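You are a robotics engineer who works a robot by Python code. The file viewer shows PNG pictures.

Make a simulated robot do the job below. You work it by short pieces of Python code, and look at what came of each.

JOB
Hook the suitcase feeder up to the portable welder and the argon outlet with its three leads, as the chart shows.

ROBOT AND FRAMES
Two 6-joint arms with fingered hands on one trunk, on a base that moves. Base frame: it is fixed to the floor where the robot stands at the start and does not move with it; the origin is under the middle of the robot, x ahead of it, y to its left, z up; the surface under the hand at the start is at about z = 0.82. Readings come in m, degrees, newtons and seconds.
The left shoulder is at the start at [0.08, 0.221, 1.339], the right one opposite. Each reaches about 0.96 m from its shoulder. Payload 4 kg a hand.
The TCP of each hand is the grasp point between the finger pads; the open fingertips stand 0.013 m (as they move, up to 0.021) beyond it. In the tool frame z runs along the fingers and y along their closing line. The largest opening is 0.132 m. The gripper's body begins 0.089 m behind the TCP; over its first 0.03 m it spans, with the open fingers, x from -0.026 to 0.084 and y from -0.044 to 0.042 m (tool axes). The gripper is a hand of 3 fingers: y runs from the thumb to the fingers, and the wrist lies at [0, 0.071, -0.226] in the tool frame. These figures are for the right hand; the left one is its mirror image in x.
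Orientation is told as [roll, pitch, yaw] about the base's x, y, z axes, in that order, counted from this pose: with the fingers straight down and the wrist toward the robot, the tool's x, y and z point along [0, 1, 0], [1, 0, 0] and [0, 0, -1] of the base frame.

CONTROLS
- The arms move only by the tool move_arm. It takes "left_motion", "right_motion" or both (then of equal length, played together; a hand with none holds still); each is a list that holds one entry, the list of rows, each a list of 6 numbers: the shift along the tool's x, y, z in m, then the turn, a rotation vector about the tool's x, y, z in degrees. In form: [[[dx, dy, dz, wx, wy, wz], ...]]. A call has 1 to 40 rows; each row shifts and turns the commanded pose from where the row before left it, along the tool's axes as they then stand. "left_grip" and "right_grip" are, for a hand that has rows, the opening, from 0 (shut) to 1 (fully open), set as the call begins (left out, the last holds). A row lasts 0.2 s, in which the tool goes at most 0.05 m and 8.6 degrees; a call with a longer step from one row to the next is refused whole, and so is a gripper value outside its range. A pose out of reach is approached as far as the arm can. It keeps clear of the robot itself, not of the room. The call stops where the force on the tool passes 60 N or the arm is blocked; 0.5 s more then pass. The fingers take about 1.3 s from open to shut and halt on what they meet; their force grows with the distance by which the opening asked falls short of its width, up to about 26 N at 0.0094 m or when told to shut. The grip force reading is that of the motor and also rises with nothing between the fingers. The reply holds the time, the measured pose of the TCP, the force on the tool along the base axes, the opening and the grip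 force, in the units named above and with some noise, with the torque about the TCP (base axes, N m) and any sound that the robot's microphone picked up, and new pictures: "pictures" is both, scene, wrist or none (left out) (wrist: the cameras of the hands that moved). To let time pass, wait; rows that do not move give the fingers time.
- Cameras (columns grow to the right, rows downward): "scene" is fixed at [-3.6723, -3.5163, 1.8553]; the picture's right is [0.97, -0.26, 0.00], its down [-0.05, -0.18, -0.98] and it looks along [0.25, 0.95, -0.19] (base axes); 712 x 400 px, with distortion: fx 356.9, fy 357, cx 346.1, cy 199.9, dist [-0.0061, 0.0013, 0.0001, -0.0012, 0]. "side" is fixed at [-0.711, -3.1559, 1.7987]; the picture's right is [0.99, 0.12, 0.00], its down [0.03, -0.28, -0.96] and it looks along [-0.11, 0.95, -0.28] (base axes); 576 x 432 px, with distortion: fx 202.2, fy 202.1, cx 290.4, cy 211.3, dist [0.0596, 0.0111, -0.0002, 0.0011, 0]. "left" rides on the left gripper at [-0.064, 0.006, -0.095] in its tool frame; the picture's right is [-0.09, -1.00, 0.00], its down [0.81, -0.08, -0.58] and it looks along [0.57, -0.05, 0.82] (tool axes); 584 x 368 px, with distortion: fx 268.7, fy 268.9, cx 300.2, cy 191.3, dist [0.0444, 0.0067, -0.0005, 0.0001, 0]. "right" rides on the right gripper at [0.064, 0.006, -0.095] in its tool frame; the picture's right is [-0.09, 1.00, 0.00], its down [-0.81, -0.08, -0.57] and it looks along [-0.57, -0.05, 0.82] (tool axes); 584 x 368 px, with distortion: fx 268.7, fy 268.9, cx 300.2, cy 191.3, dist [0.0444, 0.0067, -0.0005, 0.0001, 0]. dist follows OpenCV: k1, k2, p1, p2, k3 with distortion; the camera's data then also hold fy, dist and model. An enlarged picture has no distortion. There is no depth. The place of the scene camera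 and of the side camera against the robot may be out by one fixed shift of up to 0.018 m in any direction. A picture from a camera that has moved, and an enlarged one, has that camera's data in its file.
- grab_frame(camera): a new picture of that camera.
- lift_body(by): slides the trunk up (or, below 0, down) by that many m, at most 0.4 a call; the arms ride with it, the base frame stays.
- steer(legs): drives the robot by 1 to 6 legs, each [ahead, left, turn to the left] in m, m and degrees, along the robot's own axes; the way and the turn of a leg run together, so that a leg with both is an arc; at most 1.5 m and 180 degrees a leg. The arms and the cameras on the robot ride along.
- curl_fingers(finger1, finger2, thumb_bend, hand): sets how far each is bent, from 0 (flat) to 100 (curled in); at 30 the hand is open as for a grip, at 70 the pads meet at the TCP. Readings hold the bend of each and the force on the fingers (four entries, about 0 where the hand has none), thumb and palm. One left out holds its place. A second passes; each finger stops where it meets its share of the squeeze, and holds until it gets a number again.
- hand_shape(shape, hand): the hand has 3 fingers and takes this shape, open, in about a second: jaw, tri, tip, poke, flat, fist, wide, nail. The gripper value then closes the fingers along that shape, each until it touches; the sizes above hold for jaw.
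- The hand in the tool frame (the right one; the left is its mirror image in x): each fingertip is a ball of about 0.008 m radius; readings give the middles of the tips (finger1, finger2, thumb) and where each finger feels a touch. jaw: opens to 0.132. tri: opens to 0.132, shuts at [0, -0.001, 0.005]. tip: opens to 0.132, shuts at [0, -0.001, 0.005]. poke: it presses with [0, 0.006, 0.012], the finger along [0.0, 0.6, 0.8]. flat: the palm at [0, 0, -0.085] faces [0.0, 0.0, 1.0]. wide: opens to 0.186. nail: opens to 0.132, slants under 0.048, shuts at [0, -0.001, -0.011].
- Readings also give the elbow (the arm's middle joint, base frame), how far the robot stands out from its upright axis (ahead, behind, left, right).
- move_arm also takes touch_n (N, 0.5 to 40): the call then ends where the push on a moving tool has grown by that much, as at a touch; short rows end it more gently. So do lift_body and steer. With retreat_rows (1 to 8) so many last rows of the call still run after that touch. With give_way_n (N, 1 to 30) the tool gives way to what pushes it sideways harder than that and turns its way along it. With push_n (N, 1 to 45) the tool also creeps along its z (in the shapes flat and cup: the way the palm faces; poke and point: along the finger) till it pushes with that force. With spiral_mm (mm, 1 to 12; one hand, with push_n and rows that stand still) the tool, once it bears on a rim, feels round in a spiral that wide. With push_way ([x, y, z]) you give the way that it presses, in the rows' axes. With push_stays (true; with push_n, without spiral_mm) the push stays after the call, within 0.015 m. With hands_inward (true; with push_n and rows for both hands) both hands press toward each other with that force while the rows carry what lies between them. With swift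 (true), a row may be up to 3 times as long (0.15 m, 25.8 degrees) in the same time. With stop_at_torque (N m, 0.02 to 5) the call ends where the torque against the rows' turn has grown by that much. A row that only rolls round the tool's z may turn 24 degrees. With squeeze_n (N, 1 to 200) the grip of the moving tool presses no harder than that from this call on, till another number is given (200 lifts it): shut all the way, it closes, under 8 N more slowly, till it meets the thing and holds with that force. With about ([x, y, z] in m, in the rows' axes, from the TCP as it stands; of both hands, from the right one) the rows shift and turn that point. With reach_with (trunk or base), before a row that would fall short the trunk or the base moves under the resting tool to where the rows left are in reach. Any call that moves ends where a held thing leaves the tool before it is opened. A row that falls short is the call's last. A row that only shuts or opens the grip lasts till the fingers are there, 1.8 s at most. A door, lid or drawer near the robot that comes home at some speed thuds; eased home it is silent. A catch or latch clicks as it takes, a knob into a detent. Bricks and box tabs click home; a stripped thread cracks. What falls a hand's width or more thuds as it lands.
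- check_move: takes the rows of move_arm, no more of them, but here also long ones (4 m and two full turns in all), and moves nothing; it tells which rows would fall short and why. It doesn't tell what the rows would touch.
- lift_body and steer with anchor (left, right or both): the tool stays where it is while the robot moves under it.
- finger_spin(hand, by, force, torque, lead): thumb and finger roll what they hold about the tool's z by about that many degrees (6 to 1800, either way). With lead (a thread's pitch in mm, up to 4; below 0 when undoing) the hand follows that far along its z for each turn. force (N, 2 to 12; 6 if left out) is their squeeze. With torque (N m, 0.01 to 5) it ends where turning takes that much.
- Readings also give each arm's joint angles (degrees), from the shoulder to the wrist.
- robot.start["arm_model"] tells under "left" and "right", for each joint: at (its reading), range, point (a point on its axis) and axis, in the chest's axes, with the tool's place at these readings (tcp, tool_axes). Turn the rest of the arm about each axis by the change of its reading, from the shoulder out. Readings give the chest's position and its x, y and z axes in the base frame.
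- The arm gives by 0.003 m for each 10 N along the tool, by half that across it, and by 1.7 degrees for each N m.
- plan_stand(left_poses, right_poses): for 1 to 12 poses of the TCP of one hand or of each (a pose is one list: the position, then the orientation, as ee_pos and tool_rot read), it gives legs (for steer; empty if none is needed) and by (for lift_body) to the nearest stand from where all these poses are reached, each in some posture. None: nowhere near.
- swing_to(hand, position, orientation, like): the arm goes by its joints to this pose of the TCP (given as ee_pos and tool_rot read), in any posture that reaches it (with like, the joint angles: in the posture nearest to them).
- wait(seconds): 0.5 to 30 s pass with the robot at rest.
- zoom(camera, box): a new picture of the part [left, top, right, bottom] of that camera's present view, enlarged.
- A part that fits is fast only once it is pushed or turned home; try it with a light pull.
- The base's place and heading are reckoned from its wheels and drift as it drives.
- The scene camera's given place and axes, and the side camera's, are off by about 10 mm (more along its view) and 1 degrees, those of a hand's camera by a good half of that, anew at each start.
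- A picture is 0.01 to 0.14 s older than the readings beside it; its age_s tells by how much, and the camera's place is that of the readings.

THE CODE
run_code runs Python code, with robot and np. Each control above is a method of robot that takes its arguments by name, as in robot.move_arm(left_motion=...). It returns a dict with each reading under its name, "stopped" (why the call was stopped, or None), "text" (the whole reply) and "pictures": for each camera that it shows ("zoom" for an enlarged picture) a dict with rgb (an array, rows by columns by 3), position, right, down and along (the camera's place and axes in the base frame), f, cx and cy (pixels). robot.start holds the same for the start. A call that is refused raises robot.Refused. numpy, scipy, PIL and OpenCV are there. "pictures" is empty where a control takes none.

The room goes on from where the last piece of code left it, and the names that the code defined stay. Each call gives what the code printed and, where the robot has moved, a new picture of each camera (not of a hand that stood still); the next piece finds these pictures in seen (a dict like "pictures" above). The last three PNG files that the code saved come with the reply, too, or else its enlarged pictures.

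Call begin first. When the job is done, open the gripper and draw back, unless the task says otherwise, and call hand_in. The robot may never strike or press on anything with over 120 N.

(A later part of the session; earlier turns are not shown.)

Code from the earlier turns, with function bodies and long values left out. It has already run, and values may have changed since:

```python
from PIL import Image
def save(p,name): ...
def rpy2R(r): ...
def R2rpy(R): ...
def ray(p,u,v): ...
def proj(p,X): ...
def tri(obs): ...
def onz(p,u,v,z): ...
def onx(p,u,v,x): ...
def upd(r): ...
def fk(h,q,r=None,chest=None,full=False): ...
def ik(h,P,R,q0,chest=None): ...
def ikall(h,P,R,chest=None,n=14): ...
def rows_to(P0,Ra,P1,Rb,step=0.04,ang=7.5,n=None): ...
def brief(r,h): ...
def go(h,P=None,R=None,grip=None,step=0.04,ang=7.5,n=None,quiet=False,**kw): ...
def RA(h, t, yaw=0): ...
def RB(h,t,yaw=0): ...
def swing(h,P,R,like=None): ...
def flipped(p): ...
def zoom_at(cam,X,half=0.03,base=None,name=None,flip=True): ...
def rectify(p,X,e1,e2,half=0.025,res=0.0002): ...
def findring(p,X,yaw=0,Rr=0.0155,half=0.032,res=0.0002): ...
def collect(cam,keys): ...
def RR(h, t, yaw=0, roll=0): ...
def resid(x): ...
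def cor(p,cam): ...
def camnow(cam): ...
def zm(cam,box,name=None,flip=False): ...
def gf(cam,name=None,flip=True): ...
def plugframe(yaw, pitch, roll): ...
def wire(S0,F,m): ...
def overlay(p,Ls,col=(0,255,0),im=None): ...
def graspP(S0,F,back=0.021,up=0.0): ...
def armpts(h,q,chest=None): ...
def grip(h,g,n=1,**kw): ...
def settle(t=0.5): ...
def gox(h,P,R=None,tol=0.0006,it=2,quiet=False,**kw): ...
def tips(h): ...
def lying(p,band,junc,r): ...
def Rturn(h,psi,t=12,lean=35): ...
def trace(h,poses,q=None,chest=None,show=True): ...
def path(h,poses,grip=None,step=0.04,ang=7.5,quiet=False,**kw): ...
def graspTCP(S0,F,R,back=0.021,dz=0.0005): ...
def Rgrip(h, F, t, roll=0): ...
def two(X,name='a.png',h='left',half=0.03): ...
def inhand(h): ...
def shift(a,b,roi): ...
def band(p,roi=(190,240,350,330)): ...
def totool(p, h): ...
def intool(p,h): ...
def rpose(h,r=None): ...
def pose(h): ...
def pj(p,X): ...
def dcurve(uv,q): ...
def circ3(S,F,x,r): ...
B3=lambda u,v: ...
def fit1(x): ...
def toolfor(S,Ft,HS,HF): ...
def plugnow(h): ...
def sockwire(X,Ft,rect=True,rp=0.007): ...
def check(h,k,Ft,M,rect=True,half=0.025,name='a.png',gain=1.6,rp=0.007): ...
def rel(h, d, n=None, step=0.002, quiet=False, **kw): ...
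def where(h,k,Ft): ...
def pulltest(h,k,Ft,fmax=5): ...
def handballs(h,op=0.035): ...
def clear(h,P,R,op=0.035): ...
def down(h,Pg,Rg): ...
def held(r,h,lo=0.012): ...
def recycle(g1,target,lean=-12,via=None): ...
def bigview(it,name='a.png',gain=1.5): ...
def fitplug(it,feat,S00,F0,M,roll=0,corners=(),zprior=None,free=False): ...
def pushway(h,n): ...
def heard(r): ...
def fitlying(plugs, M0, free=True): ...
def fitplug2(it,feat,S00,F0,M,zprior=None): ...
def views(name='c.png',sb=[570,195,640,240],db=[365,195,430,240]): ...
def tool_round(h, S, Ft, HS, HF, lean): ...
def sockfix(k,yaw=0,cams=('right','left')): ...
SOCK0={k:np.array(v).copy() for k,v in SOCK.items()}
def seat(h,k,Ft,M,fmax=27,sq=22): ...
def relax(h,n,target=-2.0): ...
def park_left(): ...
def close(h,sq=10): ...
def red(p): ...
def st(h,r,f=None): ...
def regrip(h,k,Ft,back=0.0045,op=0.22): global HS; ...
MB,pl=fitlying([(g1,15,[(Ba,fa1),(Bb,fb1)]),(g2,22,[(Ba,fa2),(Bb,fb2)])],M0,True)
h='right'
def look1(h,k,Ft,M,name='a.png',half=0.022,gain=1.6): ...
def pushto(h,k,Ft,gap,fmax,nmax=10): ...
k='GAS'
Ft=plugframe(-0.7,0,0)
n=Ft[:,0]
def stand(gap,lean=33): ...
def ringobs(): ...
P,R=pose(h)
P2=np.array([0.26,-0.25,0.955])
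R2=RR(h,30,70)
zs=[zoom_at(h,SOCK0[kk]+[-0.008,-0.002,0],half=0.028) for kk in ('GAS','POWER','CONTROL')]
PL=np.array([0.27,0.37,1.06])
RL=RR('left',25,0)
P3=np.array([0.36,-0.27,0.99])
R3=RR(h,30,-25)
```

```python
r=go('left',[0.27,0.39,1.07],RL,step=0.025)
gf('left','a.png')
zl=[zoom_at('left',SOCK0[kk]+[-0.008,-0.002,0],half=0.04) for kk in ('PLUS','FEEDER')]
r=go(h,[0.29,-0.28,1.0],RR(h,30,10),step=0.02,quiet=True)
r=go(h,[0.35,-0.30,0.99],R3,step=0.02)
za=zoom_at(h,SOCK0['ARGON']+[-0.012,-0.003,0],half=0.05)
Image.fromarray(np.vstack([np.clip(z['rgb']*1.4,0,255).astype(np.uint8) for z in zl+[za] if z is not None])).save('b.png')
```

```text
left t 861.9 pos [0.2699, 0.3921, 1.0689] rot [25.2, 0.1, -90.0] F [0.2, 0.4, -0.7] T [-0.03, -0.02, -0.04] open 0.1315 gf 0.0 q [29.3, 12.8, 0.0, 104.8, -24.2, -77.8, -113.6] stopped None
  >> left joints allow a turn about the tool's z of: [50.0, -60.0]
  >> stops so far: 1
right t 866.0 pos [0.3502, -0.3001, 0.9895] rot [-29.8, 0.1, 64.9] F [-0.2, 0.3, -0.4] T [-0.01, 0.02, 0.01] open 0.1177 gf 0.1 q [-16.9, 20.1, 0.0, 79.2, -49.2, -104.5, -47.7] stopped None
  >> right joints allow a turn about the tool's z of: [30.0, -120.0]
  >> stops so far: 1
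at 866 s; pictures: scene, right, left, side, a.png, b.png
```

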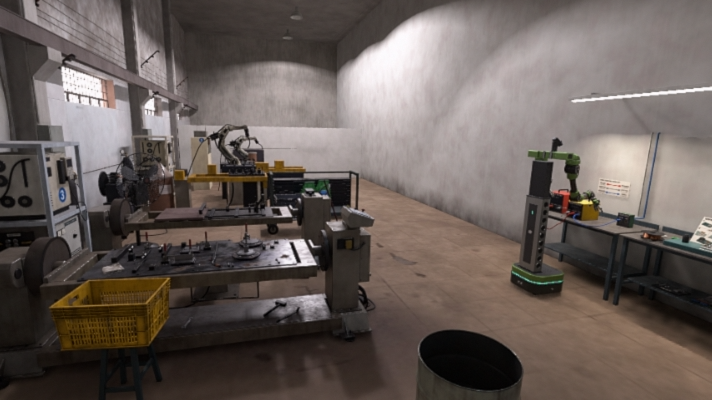

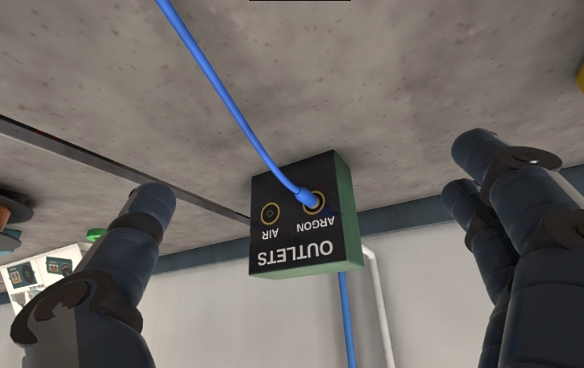

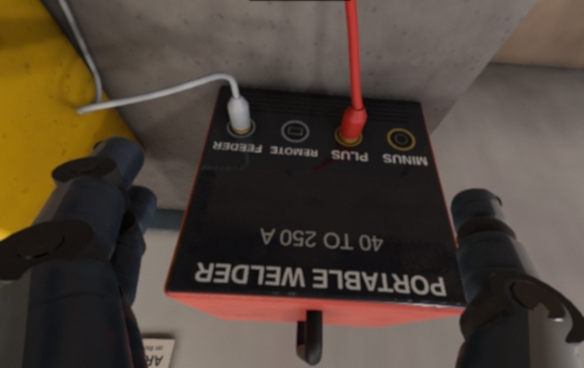

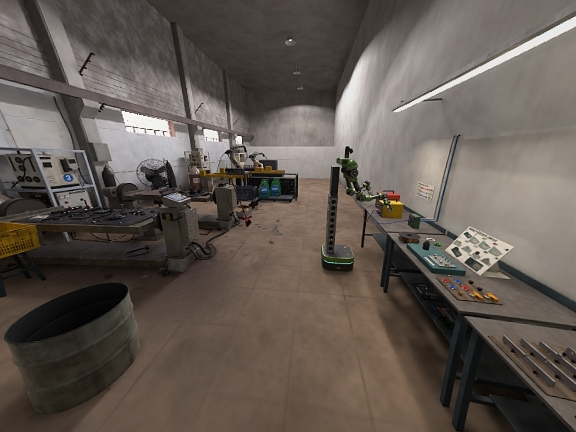

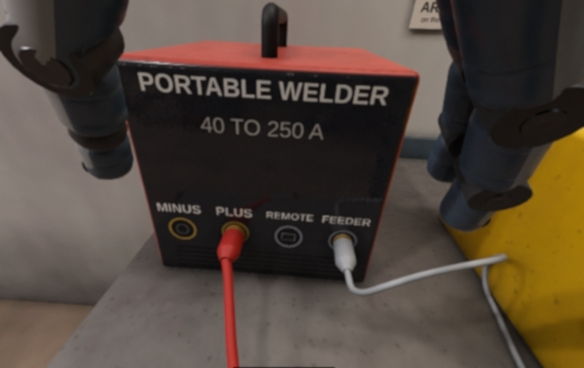

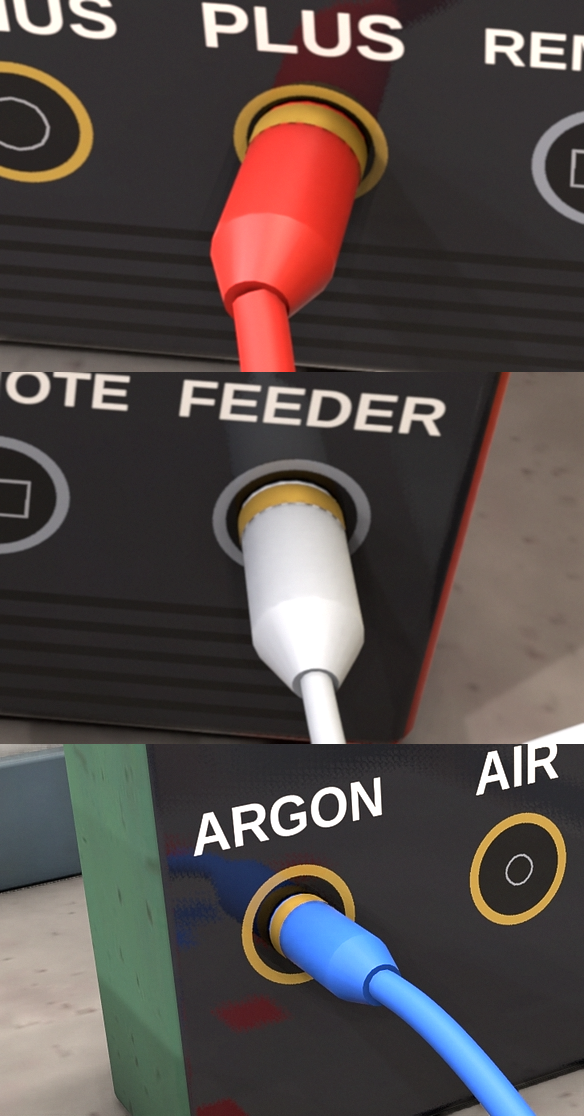

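```python
r=go(h,[0.27,-0.30,1.12],RR(h,30,0),step=0.025,grip=1.0)
r=go('left',[0.26,0.38,1.15],RL,step=0.025,grip=1.0)
r=upd(robot.steer(legs=[[-0.2,0,0]]));brief(r,h)
r=upd(robot.wait(seconds=3));print(heard(r))
views('a.png',[520,165,660,255],[335,190,430,255])
```

```text
right t 867.9 pos [0.2664, -0.3002, 1.1203] rot [-30.0, 0.0, 90.3] F [0.2, 0.1, -0.1] T [0.01, -0.01, 0.01] open 0.1317 gf 0.1 q [-16.2, 7.1, 0.0, 120.3, -48.3, -104.4, -85.5] stopped None
  >> right joints allow a turn about the tool's z of: [10.0, -90.0]
  >> stops so far: 1
left t 869.4 pos [0.2596, 0.3824, 1.1501] rot [24.7, -0.2, -90.0] F [-0.2, 0.3, 0.2] T [-0.03, 0.01, 0.02] open 0.1315 gf 0.2 q [28.9, 17.2, 0.0, 114.2, -24.0, -91.0, -119.1] stopped None
  >> left joints allow a turn about the tool's z of: [50.0, -40.0]
  >> stops so far: 1
right t 871.9 pos [0.0671, -0.2995, 1.1203] rot [-30.0, 0.0, 90.1] F [-1.1, 0.0, -0.1] T [-0.01, -0.02, -0.02] open 0.1317 gf 0.1 q [-16.2, 7.1, 0.0, 120.3, -48.3, -104.5, -85.5] stopped None
  >> stops so far: 1
[]
at 875 s; pictures: scene, right, left, side, a.png
```

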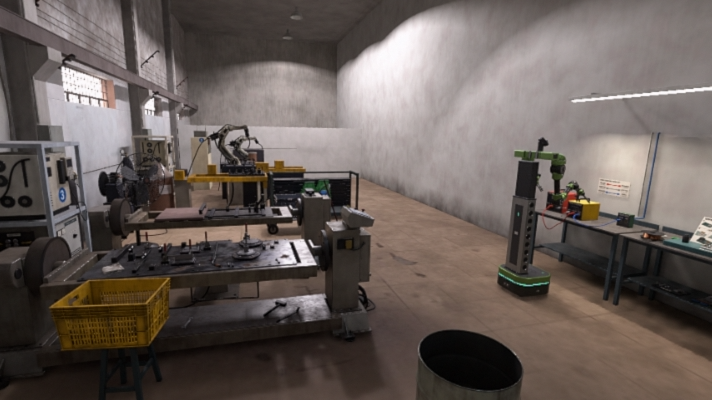

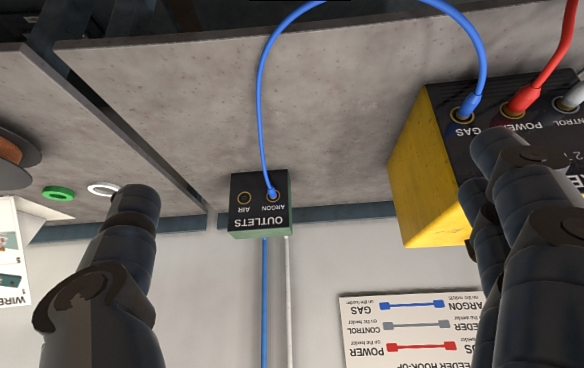

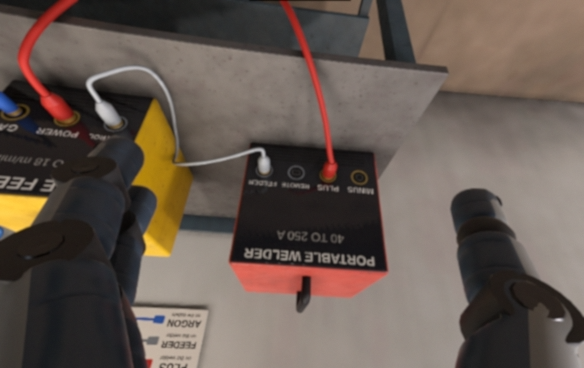

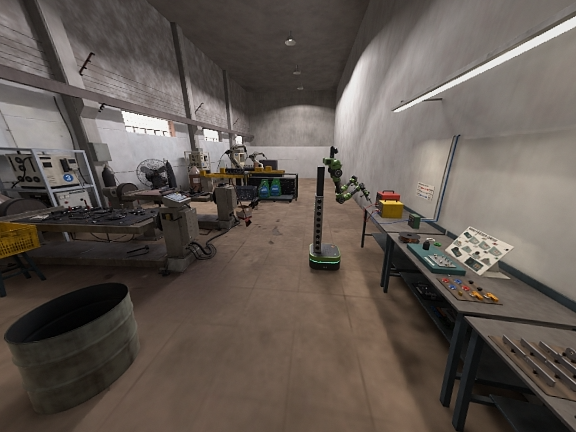

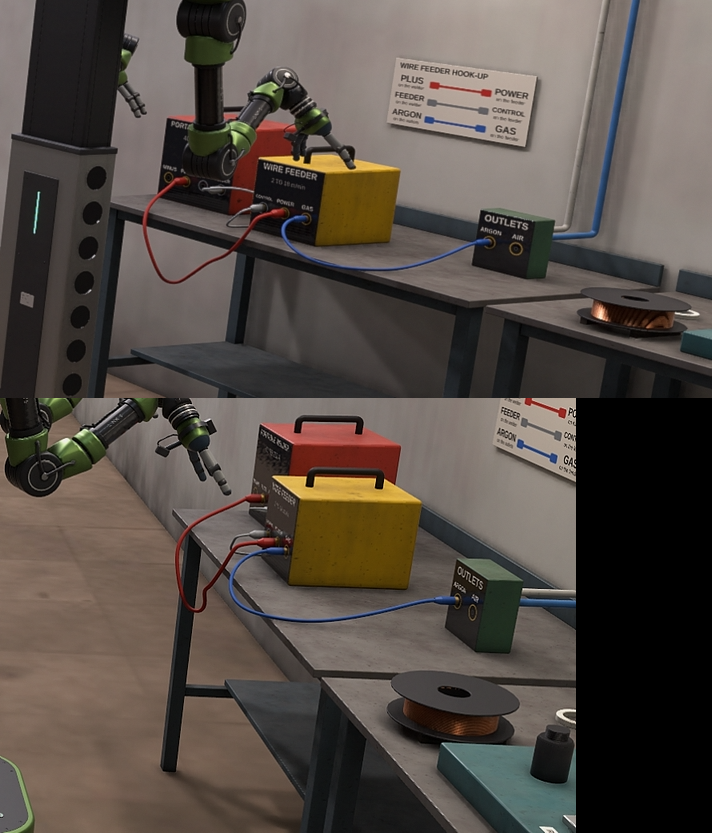

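Request:
hand_in()

```text
Handed in.
```

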